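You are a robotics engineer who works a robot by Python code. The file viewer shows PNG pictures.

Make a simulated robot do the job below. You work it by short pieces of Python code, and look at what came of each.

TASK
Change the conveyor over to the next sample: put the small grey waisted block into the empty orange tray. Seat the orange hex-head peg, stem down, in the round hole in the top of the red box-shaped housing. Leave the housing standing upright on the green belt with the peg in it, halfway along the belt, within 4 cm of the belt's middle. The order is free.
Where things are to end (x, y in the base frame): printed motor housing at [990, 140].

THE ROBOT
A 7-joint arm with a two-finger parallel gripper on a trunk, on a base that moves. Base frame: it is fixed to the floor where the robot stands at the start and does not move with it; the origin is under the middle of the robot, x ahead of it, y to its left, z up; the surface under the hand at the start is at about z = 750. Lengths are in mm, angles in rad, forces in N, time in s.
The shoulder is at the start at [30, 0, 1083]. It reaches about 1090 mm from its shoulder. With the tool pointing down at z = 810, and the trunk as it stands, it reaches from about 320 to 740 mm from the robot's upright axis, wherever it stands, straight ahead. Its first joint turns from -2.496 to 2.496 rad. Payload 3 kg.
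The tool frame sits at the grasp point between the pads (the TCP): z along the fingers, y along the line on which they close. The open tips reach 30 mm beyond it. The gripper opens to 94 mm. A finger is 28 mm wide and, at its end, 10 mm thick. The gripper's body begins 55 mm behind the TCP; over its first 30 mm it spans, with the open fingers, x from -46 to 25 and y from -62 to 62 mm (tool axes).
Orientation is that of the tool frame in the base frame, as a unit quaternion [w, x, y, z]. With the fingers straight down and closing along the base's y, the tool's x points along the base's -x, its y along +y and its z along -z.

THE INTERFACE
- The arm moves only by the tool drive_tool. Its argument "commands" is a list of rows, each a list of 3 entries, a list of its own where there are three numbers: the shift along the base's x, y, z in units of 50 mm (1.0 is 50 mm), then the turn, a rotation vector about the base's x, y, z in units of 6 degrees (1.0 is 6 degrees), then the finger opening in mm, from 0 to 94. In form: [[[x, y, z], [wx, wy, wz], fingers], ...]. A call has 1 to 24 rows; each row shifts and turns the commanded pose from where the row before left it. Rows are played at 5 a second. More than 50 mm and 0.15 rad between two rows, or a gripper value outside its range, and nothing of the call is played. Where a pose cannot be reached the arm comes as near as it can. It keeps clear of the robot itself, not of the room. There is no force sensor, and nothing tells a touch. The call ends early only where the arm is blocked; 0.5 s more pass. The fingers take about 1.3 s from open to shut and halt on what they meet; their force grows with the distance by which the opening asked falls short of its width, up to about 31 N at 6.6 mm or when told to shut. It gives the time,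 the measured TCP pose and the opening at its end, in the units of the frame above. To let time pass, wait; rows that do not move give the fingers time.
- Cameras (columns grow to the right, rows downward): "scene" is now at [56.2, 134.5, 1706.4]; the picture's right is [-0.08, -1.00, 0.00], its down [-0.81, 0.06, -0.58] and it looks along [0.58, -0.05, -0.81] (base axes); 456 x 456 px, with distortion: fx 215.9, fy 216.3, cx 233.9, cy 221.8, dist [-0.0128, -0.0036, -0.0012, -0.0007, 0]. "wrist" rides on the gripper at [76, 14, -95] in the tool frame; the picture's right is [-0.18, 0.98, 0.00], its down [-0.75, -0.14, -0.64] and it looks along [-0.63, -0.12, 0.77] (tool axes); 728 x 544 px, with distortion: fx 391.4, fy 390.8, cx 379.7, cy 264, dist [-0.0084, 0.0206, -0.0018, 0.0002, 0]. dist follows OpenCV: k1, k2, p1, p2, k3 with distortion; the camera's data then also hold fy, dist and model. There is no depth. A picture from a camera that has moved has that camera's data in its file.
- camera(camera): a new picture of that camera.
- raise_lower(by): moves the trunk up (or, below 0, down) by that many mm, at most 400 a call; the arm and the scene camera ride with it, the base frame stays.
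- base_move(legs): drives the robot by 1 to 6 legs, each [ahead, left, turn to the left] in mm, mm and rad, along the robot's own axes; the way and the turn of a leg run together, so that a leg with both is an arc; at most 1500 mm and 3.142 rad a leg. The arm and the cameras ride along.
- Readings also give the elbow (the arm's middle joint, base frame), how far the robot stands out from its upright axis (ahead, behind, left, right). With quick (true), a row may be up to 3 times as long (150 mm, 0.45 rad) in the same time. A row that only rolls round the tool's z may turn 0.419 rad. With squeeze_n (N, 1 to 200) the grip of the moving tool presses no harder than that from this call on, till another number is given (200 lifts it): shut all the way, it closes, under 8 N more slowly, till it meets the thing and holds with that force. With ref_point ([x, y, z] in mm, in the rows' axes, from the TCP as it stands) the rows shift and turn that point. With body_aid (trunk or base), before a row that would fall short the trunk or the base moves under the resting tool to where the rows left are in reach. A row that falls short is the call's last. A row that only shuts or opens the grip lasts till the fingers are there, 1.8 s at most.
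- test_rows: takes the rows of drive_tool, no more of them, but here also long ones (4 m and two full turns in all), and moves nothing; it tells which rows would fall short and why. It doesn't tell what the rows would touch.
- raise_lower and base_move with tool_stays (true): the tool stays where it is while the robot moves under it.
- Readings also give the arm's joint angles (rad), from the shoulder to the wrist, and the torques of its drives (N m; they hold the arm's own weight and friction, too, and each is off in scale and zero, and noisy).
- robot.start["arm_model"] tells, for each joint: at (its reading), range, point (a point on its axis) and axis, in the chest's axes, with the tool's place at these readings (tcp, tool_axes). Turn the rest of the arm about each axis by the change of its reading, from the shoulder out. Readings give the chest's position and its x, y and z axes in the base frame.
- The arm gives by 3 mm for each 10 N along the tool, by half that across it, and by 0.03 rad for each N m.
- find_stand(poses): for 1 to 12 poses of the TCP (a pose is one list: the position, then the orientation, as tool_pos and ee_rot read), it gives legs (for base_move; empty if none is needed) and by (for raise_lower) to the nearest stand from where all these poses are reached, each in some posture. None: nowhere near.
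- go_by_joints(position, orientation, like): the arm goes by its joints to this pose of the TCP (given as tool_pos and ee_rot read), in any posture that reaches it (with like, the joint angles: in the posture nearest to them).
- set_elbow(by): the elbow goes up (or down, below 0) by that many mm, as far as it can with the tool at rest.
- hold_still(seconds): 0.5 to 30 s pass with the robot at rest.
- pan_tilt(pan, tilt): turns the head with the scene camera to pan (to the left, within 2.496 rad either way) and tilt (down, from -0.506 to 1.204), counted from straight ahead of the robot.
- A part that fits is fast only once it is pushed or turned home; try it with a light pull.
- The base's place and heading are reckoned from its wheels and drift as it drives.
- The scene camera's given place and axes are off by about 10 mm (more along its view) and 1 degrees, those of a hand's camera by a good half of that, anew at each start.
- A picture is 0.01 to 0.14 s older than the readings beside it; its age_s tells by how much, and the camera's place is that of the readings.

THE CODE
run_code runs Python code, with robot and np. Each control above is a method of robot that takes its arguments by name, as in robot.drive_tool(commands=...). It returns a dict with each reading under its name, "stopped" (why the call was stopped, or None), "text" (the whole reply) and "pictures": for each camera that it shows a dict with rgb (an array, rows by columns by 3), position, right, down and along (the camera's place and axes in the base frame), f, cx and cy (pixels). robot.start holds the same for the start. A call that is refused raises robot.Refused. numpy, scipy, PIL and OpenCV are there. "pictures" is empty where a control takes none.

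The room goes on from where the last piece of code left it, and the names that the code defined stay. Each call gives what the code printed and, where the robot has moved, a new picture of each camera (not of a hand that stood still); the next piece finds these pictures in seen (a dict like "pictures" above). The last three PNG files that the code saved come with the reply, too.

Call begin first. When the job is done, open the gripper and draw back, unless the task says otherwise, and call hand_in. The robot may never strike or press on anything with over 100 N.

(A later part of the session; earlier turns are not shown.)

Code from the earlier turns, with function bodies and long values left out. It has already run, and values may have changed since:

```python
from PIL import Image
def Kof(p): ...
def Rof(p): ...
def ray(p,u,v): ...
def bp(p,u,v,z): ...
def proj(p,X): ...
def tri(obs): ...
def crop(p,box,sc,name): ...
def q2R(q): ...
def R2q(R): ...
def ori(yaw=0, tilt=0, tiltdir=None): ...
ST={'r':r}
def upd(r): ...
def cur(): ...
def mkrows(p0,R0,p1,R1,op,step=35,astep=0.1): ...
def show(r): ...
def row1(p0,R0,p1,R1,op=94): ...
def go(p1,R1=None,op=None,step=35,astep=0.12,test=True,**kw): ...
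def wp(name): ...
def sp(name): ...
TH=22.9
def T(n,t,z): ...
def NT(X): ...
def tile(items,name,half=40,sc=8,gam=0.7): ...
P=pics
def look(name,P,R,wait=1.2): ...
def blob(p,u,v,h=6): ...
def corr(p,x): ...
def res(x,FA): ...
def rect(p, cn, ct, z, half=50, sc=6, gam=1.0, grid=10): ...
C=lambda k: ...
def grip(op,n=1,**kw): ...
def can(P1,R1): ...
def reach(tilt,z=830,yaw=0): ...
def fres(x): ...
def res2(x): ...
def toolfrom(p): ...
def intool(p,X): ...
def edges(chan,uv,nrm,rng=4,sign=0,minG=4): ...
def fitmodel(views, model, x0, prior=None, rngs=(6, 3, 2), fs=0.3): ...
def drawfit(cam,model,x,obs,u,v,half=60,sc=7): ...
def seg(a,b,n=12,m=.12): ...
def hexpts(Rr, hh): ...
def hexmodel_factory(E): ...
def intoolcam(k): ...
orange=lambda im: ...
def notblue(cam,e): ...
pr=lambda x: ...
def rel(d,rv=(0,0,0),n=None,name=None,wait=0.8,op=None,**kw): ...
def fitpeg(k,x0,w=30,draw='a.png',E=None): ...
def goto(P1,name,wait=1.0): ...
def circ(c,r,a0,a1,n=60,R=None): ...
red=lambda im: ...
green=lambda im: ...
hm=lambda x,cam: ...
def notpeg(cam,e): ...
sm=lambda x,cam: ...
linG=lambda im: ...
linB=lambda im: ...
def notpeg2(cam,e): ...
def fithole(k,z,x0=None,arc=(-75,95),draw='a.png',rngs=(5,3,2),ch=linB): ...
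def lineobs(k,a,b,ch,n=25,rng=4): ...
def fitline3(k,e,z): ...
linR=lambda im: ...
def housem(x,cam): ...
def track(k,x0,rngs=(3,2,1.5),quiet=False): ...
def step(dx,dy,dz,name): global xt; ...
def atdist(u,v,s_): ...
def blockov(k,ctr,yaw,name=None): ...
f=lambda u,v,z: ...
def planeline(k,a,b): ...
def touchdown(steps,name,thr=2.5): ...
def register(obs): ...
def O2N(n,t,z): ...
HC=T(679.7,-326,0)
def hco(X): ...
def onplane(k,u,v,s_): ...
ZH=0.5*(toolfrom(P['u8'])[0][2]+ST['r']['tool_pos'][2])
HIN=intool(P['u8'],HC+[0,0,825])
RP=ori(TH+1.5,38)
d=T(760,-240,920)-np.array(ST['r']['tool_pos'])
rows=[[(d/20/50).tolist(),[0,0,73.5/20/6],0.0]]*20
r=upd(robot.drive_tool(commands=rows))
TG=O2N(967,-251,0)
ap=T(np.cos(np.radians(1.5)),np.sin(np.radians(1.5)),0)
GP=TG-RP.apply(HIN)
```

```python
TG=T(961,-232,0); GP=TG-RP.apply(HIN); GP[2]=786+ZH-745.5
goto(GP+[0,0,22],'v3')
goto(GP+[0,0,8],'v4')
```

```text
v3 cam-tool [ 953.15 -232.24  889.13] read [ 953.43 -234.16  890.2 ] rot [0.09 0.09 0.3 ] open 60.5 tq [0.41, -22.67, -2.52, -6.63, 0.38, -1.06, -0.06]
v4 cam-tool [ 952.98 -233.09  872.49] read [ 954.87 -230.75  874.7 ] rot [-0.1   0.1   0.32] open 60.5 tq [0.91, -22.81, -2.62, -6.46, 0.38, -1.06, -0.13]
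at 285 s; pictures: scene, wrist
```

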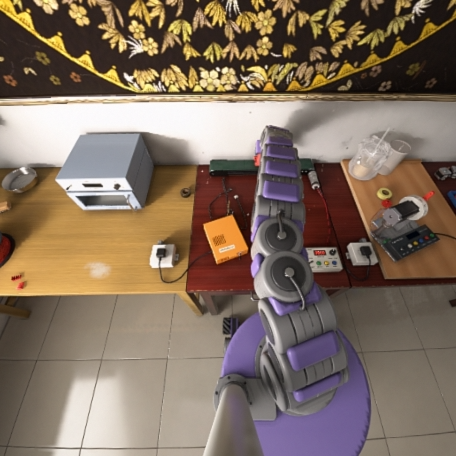

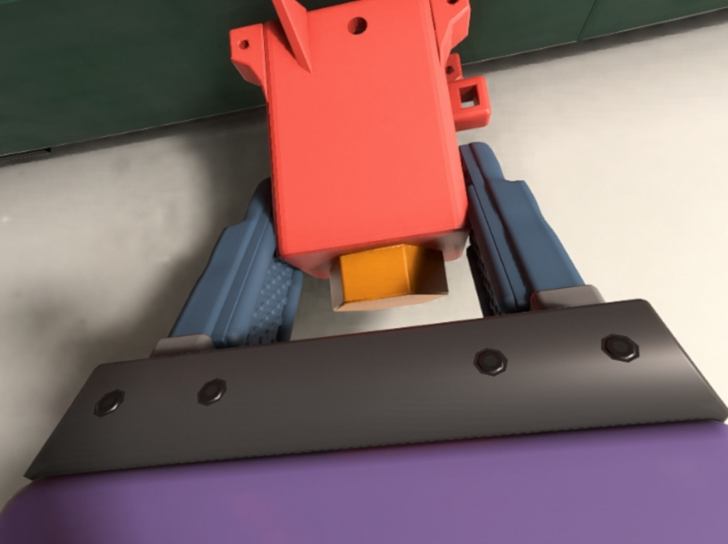

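```python
print('far edge',[NT(bp(C('v4'),u,v,786)) for u,v in((100,138),(520,52))])
touchdown([3,2,1.5,1.5,1.5,1.5,1.5,1.5,1.5,1.5],'v5')
```

```text
far edge [array([ 999.54, -367.5 ,  786.  ]), array([ 990.87, -164.41,  786.  ])]
v5 cam-tool [ 953.39 -232.4   869.03] read [ 953.58 -233.03  870.9 ] rot [-0.01  0.11  0.3 ] open 60.5 tq [0.77, -23.33, -1.93, -6.85, 0.39, -1.07, -0.08]
v5 cam-tool [ 952.59 -232.79  868.22] read [ 954.68 -232.73  869.8 ] rot [0.03 0.07 0.3 ] open 60.5 tq [0.62, -22.78, -2.24, -6.61, 0.35, -1.11, -0.06]
v5 cam-tool [ 953.05 -232.63  868.07] read [ 954.93 -233.16  868.6 ] rot [-0.05  0.18  0.29] open 60.5 tq [0.39, -23.13, -1.98, -5.91, 0.35, -1.09, -0.11]
v5 cam-tool [ 953.72 -231.94  865.96] read [ 954.57 -232.47  866.7 ] rot [-0.06  0.08  0.29] open 60.5 tq [0.45, -22.97, -2.15, -6.25, 0.37, -1.01, -0.07]
v5 cam-tool [ 953.74 -231.64  864.83] read [ 954.83 -232.9   865.4 ] rot [0.08 0.19 0.35] open 60.5 tq [0.72, -22.72, -2.12, -6.35, 0.37, -1.06, -0.11]
v5 cam-tool [ 953.72 -232.18  862.94] read [ 955.67 -232.71  864.4 ] rot [0.02 0.16 0.25] open 60.5 tq [0.43, -21.9, -2.43, -5.83, 0.32, -0.8, -0.11]
v5 cam-tool [ 953.14 -233.05  862.62] read [ 955.56 -232.45  864.3 ] rot [-0.04  0.    0.2 ] open 60.5 tq [-0.79, -18.38, -3.83, -1.51, 0.49, 0.55, -0.08]
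touch [-1.7   4.43 -1.21  4.95  0.11  1.61  0.05]
at 293 s; pictures: scene, wrist
```

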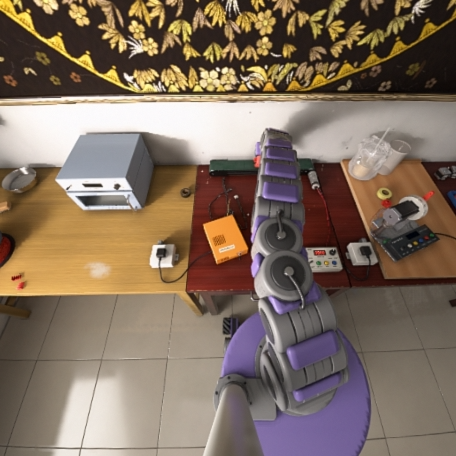

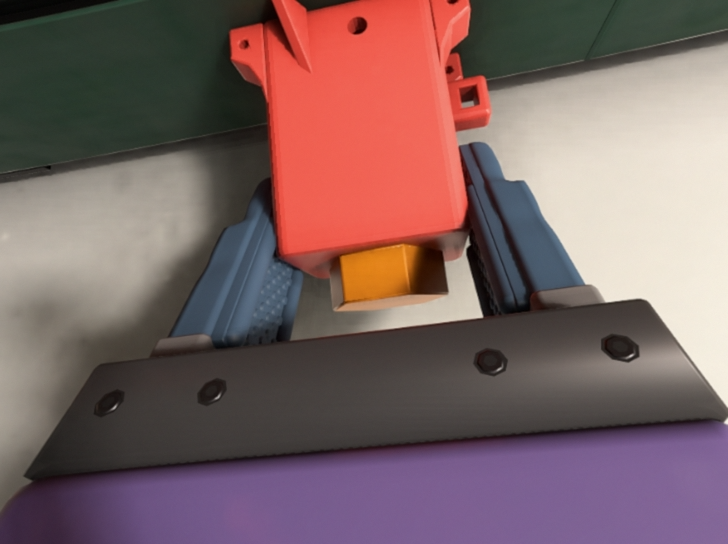

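```python
rel([0,0,0.6],wait=0.5)
grip(65,2); grip(75,2); grip(92,2); robot.hold_still(seconds=1); wp('v6')
zp=RP.apply([0,0,1])
rel(-40*zp+[0,0,5],n=4,wait=0)
rel(-60*zp,n=4,name='v7')
Image.fromarray(P['v6']['rgb']).save('a.png')
```

```text
t 294.7 pos [970.4, 156.7, 861.7] q [0.318, -0.202, 0.924, 0.068] open 65.2 stopped None
  j [-0.33, 0.489, 0.23, 0.096, 0.099, 0.206, -0.229] tq [0.81, -21.19, -2.25, -4.98, 0.38, -0.73, -0.09] base [171.7, -193.3, 0.407] trunk [-41.0, 349.0]
t 295.5 pos [970.5, 156.4, 862.0] q [0.318, -0.202, 0.924, 0.068] open 75.5 stopped None
  j [-0.33, 0.489, 0.23, 0.096, 0.098, 0.208, -0.227] tq [0.38, -21.33, -2.08, -5.45, 0.29, -0.72, -0.11] base [171.8, -193.3, 0.407] trunk [-41.0, 349.0]
t 296.5 pos [968.7, 157.3, 862.0] q [0.318, -0.203, 0.924, 0.068] open 92.5 stopped None
  j [-0.332, 0.49, 0.23, 0.096, 0.096, 0.208, -0.227] tq [0.74, -21.18, -2.07, -4.89, 0.31, -0.68, -0.14] base [171.7, -193.4, 0.407] trunk [-41.0, 349.0]
v7 cam-tool [ 893.32 -232.83  942.61] read [ 893.66 -233.01  943.5 ] rot [-0.16  0.07  0.29] open 92.5 tq [0.72, -19.52, -5.11, -4.73, 0.26, -0.74, -0.11]
at 301 s; pictures: scene, wrist, a.png
```

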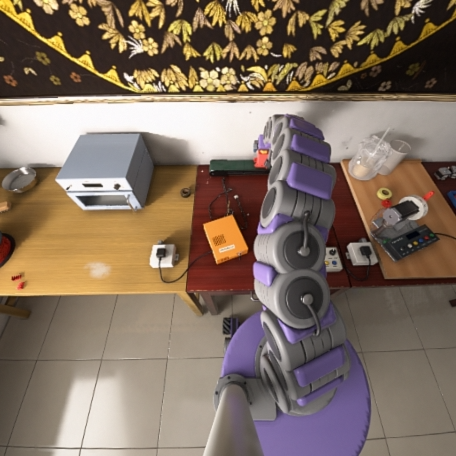

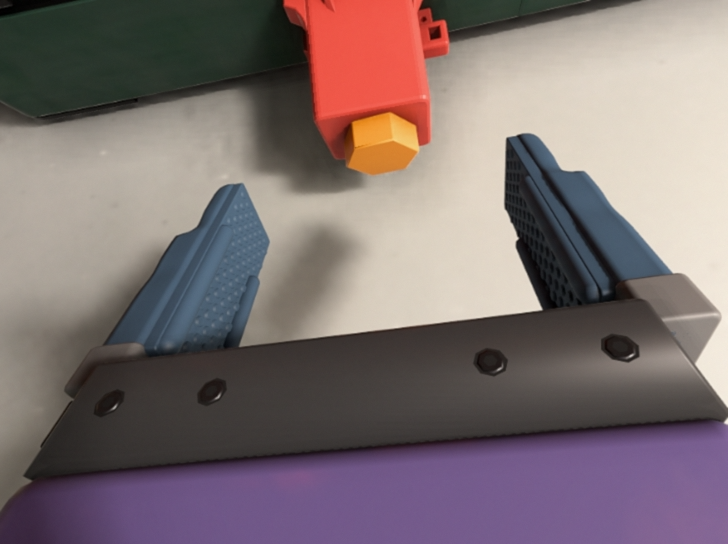

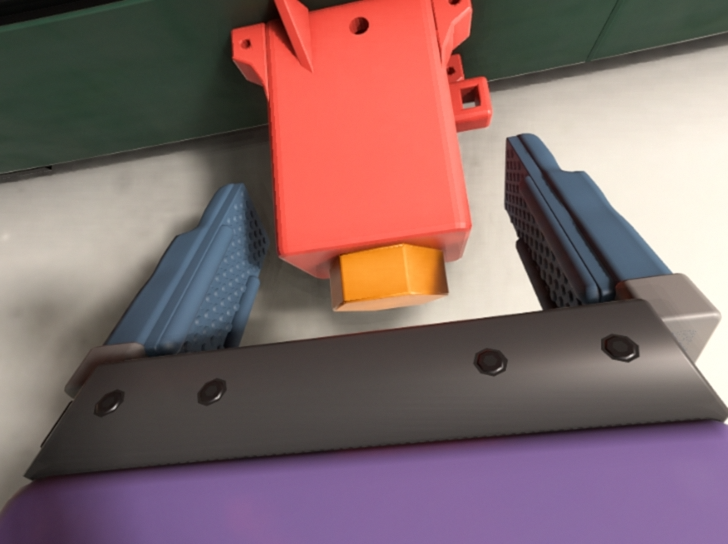

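```python
go(T(800,-233,960),ori(TH+3,25),op=94)
look('w1',T(740,-233,960),ori(TH+6,22),2)
Image.fromarray(rect(C('w1'),958,-233,784,300,3,0.6,20)[600:1200]).save('a.png')
look('w2',T(620,-200,1020),ori(TH-65,45),3)
u,v=proj(C('w2'),T(800,-1592,775))[0]; print(u,v)
tile([(P['w2'],u,v)],'b.png',half=50,sc=8,gam=0.7)
robot.pan_tilt(pan=-0.45,tilt=0.9); p=sp('s7'); crop(p,(0,0,456,456),3,'c.png')
```

```text
t 302.4 pos [825.7, 94.2, 963.3] q [0.212, -0.216, 0.952, 0.05] open 92.5 stopped None
  j [-0.328, 0.267, 0.288, 0.304, -0.49, 0.213, 0.101] tq [-0.16, -16.53, -5.6, -3.03, 0.16, -0.67, -0.12] base [171.7, -193.3, 0.407] trunk [-41.0, 349.0]
t 303.4 pos [774.0, 74.3, 958.3] q [0.183, -0.245, 0.951, 0.047] open 92.5 stopped None
  j [-0.241, 0.227, 0.257, 0.372, -0.543, 0.194, 0.14] tq [0.14, -16.71, -4.58, -2.92, 0.17, -0.58, -0.13] base [171.7, -193.4, 0.407] trunk [-41.0, 349.0]
t 308.7 pos [649.7, 54.8, 1022.6] q [0.359, 0.332, 0.861, -0.14] open 92.5 stopped None
  j [-0.103, 0.157, -0.466, 0.424, 0.021, 0.3, 1.712] tq [0.41, -13.8, 3.06, -1.94, -1.0, 0.05, -0.09] base [171.7, -193.4, 0.407] trunk [-41.0, 349.0]
304.5538313309424 236.0365189104479
at 313 s; pictures: scene, wrist, a.png, b.png, c.png
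```

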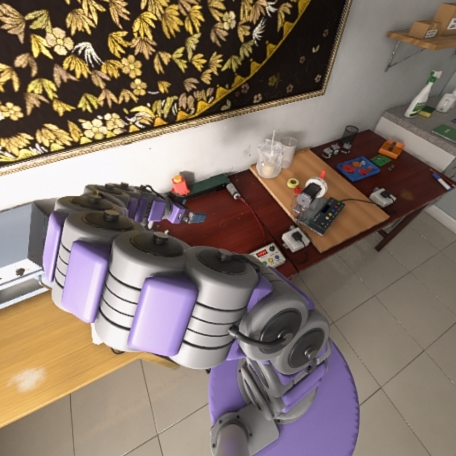

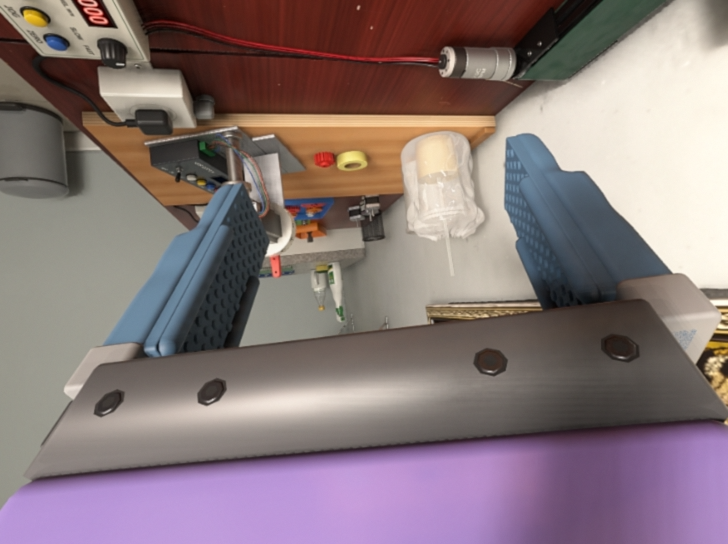

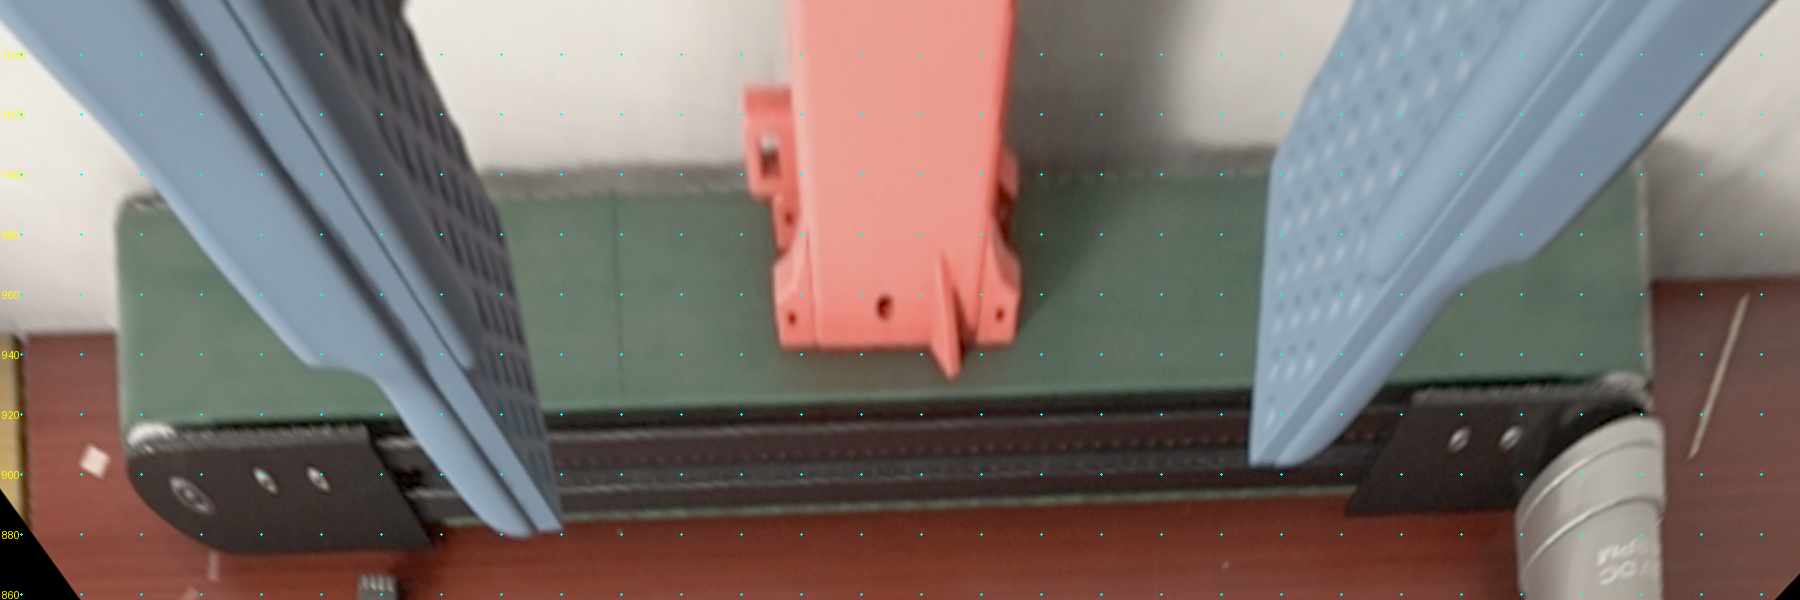

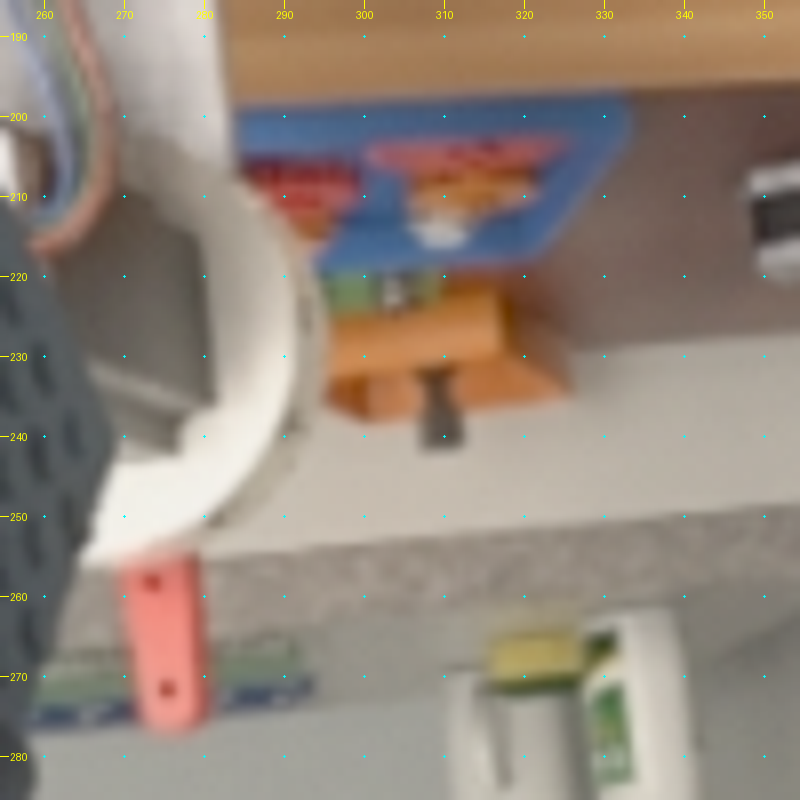

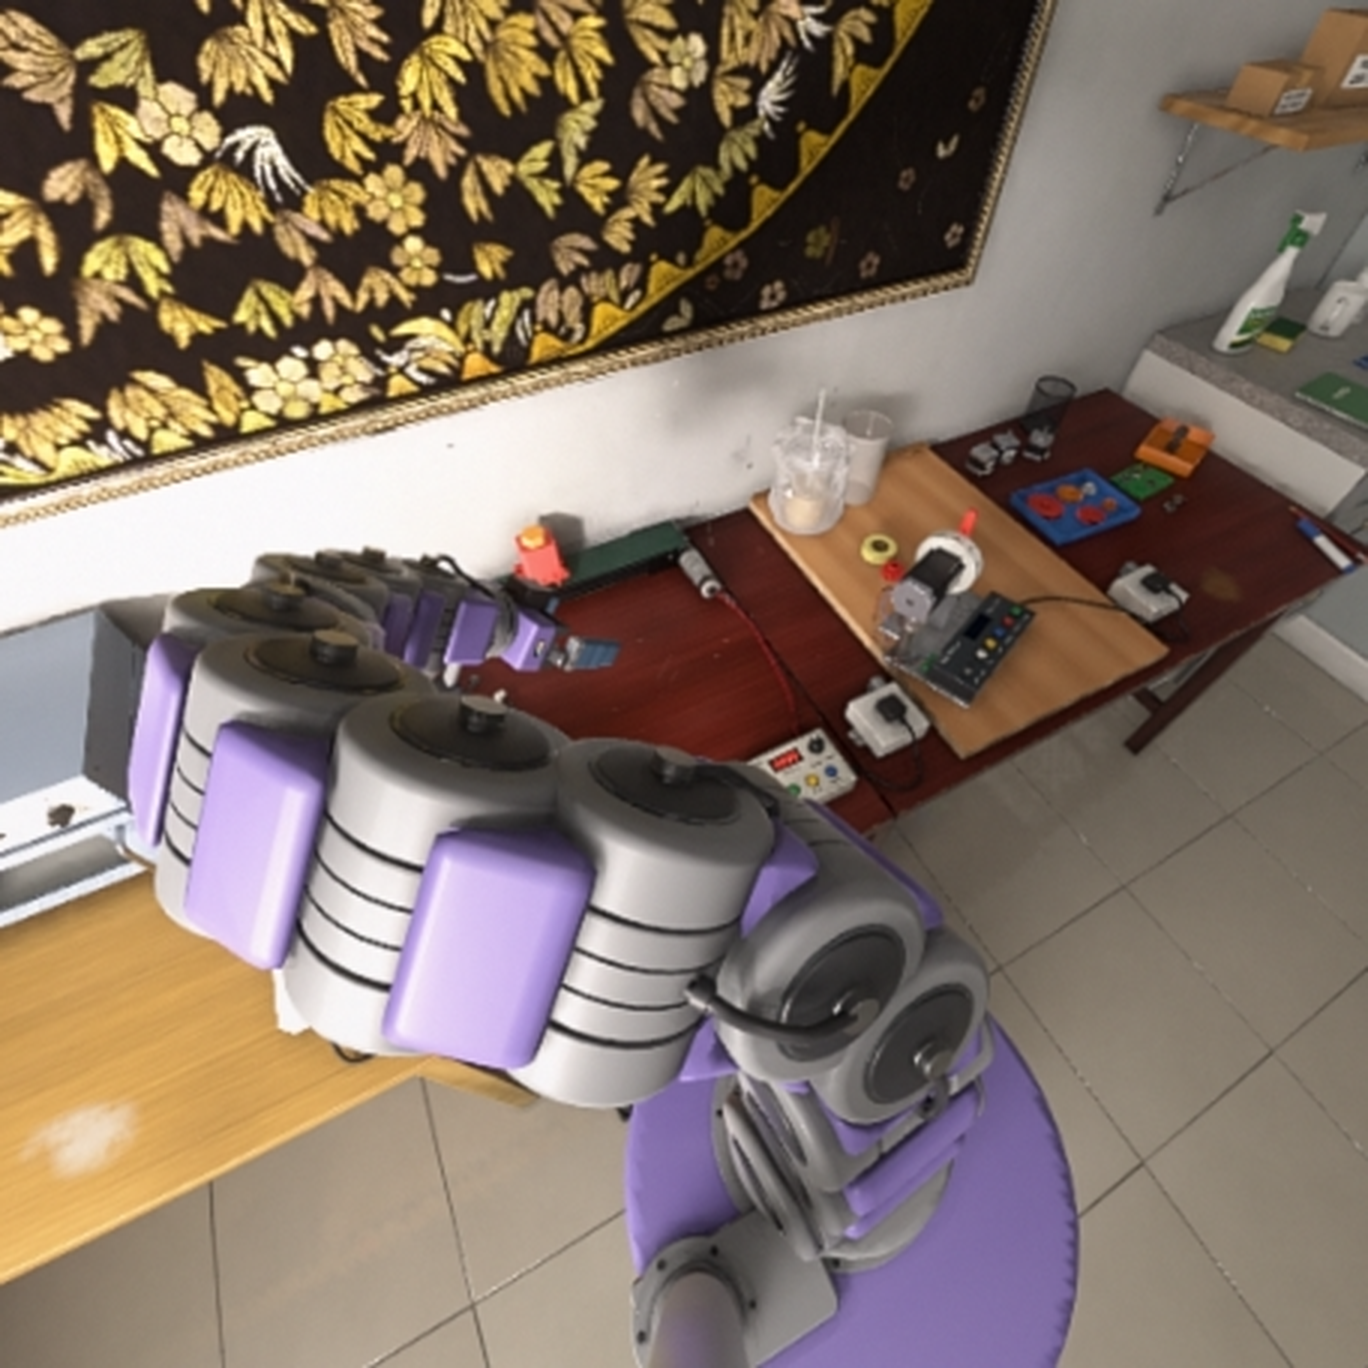

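```python
go(T(630,-260,1020),ori(TH-25,30))
look('z1',T(640,-300,1000),ori(TH+12,25),3)
robot.pan_tilt(pan=0,tilt=1.0)
u,v=proj(C('z1'),T(961,-232,835))[0]
tile([(P['z1'],u,v)],'a.png',half=60,sc=7,gam=0.9)
```

```text
t 315.6 pos [679.3, 6.0, 1018.9] q [0.258, 0.014, 0.966, -0.004] open 92.5 stopped None
  j [-0.054, 0.105, -0.094, 0.529, -0.377, 0.093, 0.932] tq [0.87, -13.27, -1.07, -3.54, -0.03, -0.25, -0.09] base [171.7, -193.3, 0.407] trunk [-41.0, 349.0]
t 317.9 pos [708.4, -26.0, 1002.4] q [0.206, -0.289, 0.932, 0.066] open 92.5 stopped None
  j [-0.009, 0.119, 0.342, 0.49, -0.927, 0.166, 0.188] tq [0.24, -13.36, -4.73, -2.71, 0.11, -0.43, -0.01] base [171.7, -193.3, 0.407] trunk [-41.0, 349.0]
at 322 s; pictures: scene, wrist, a.png
```

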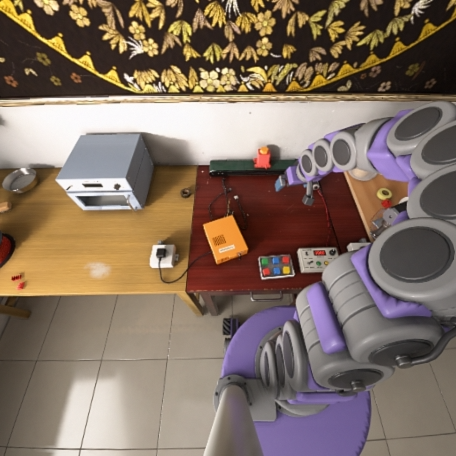

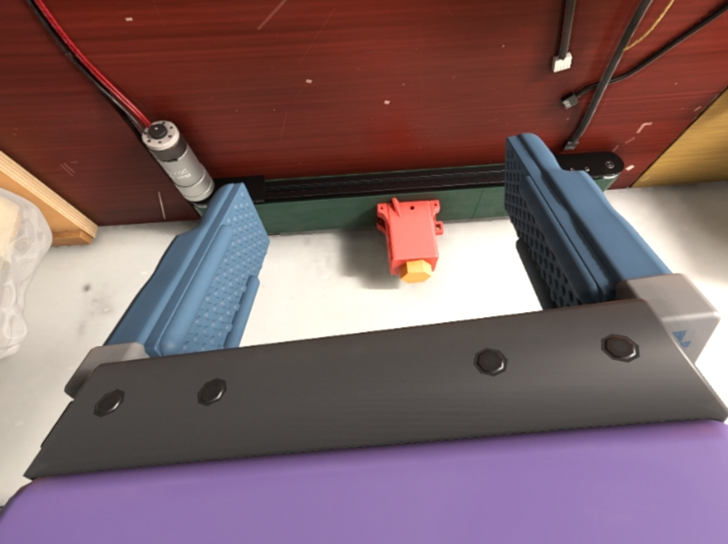

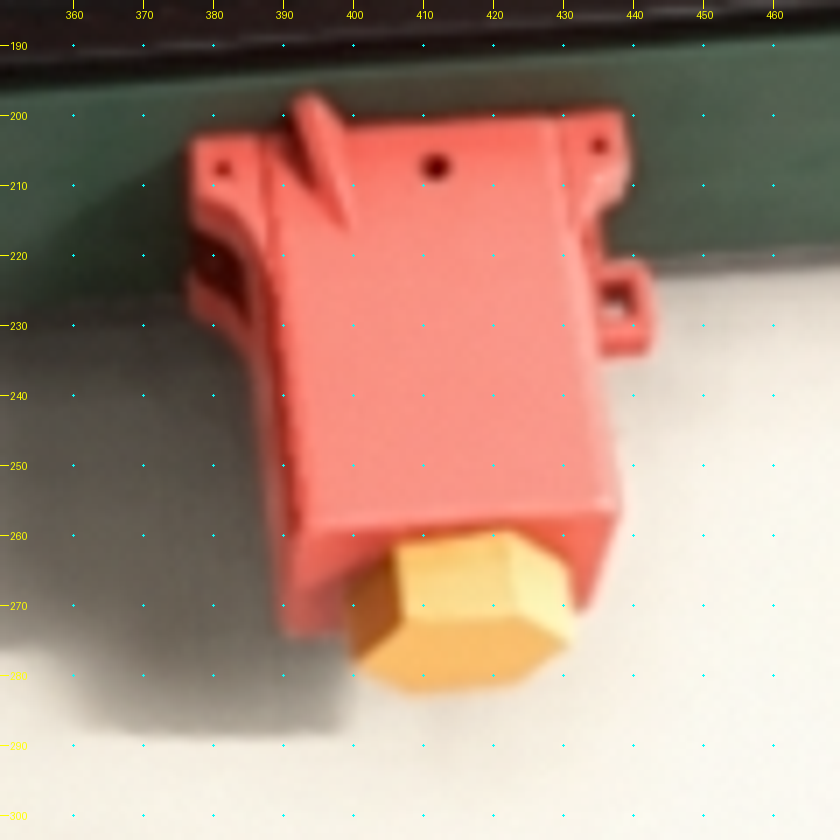

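Request:
hand_in()

```text
Handed in.
```

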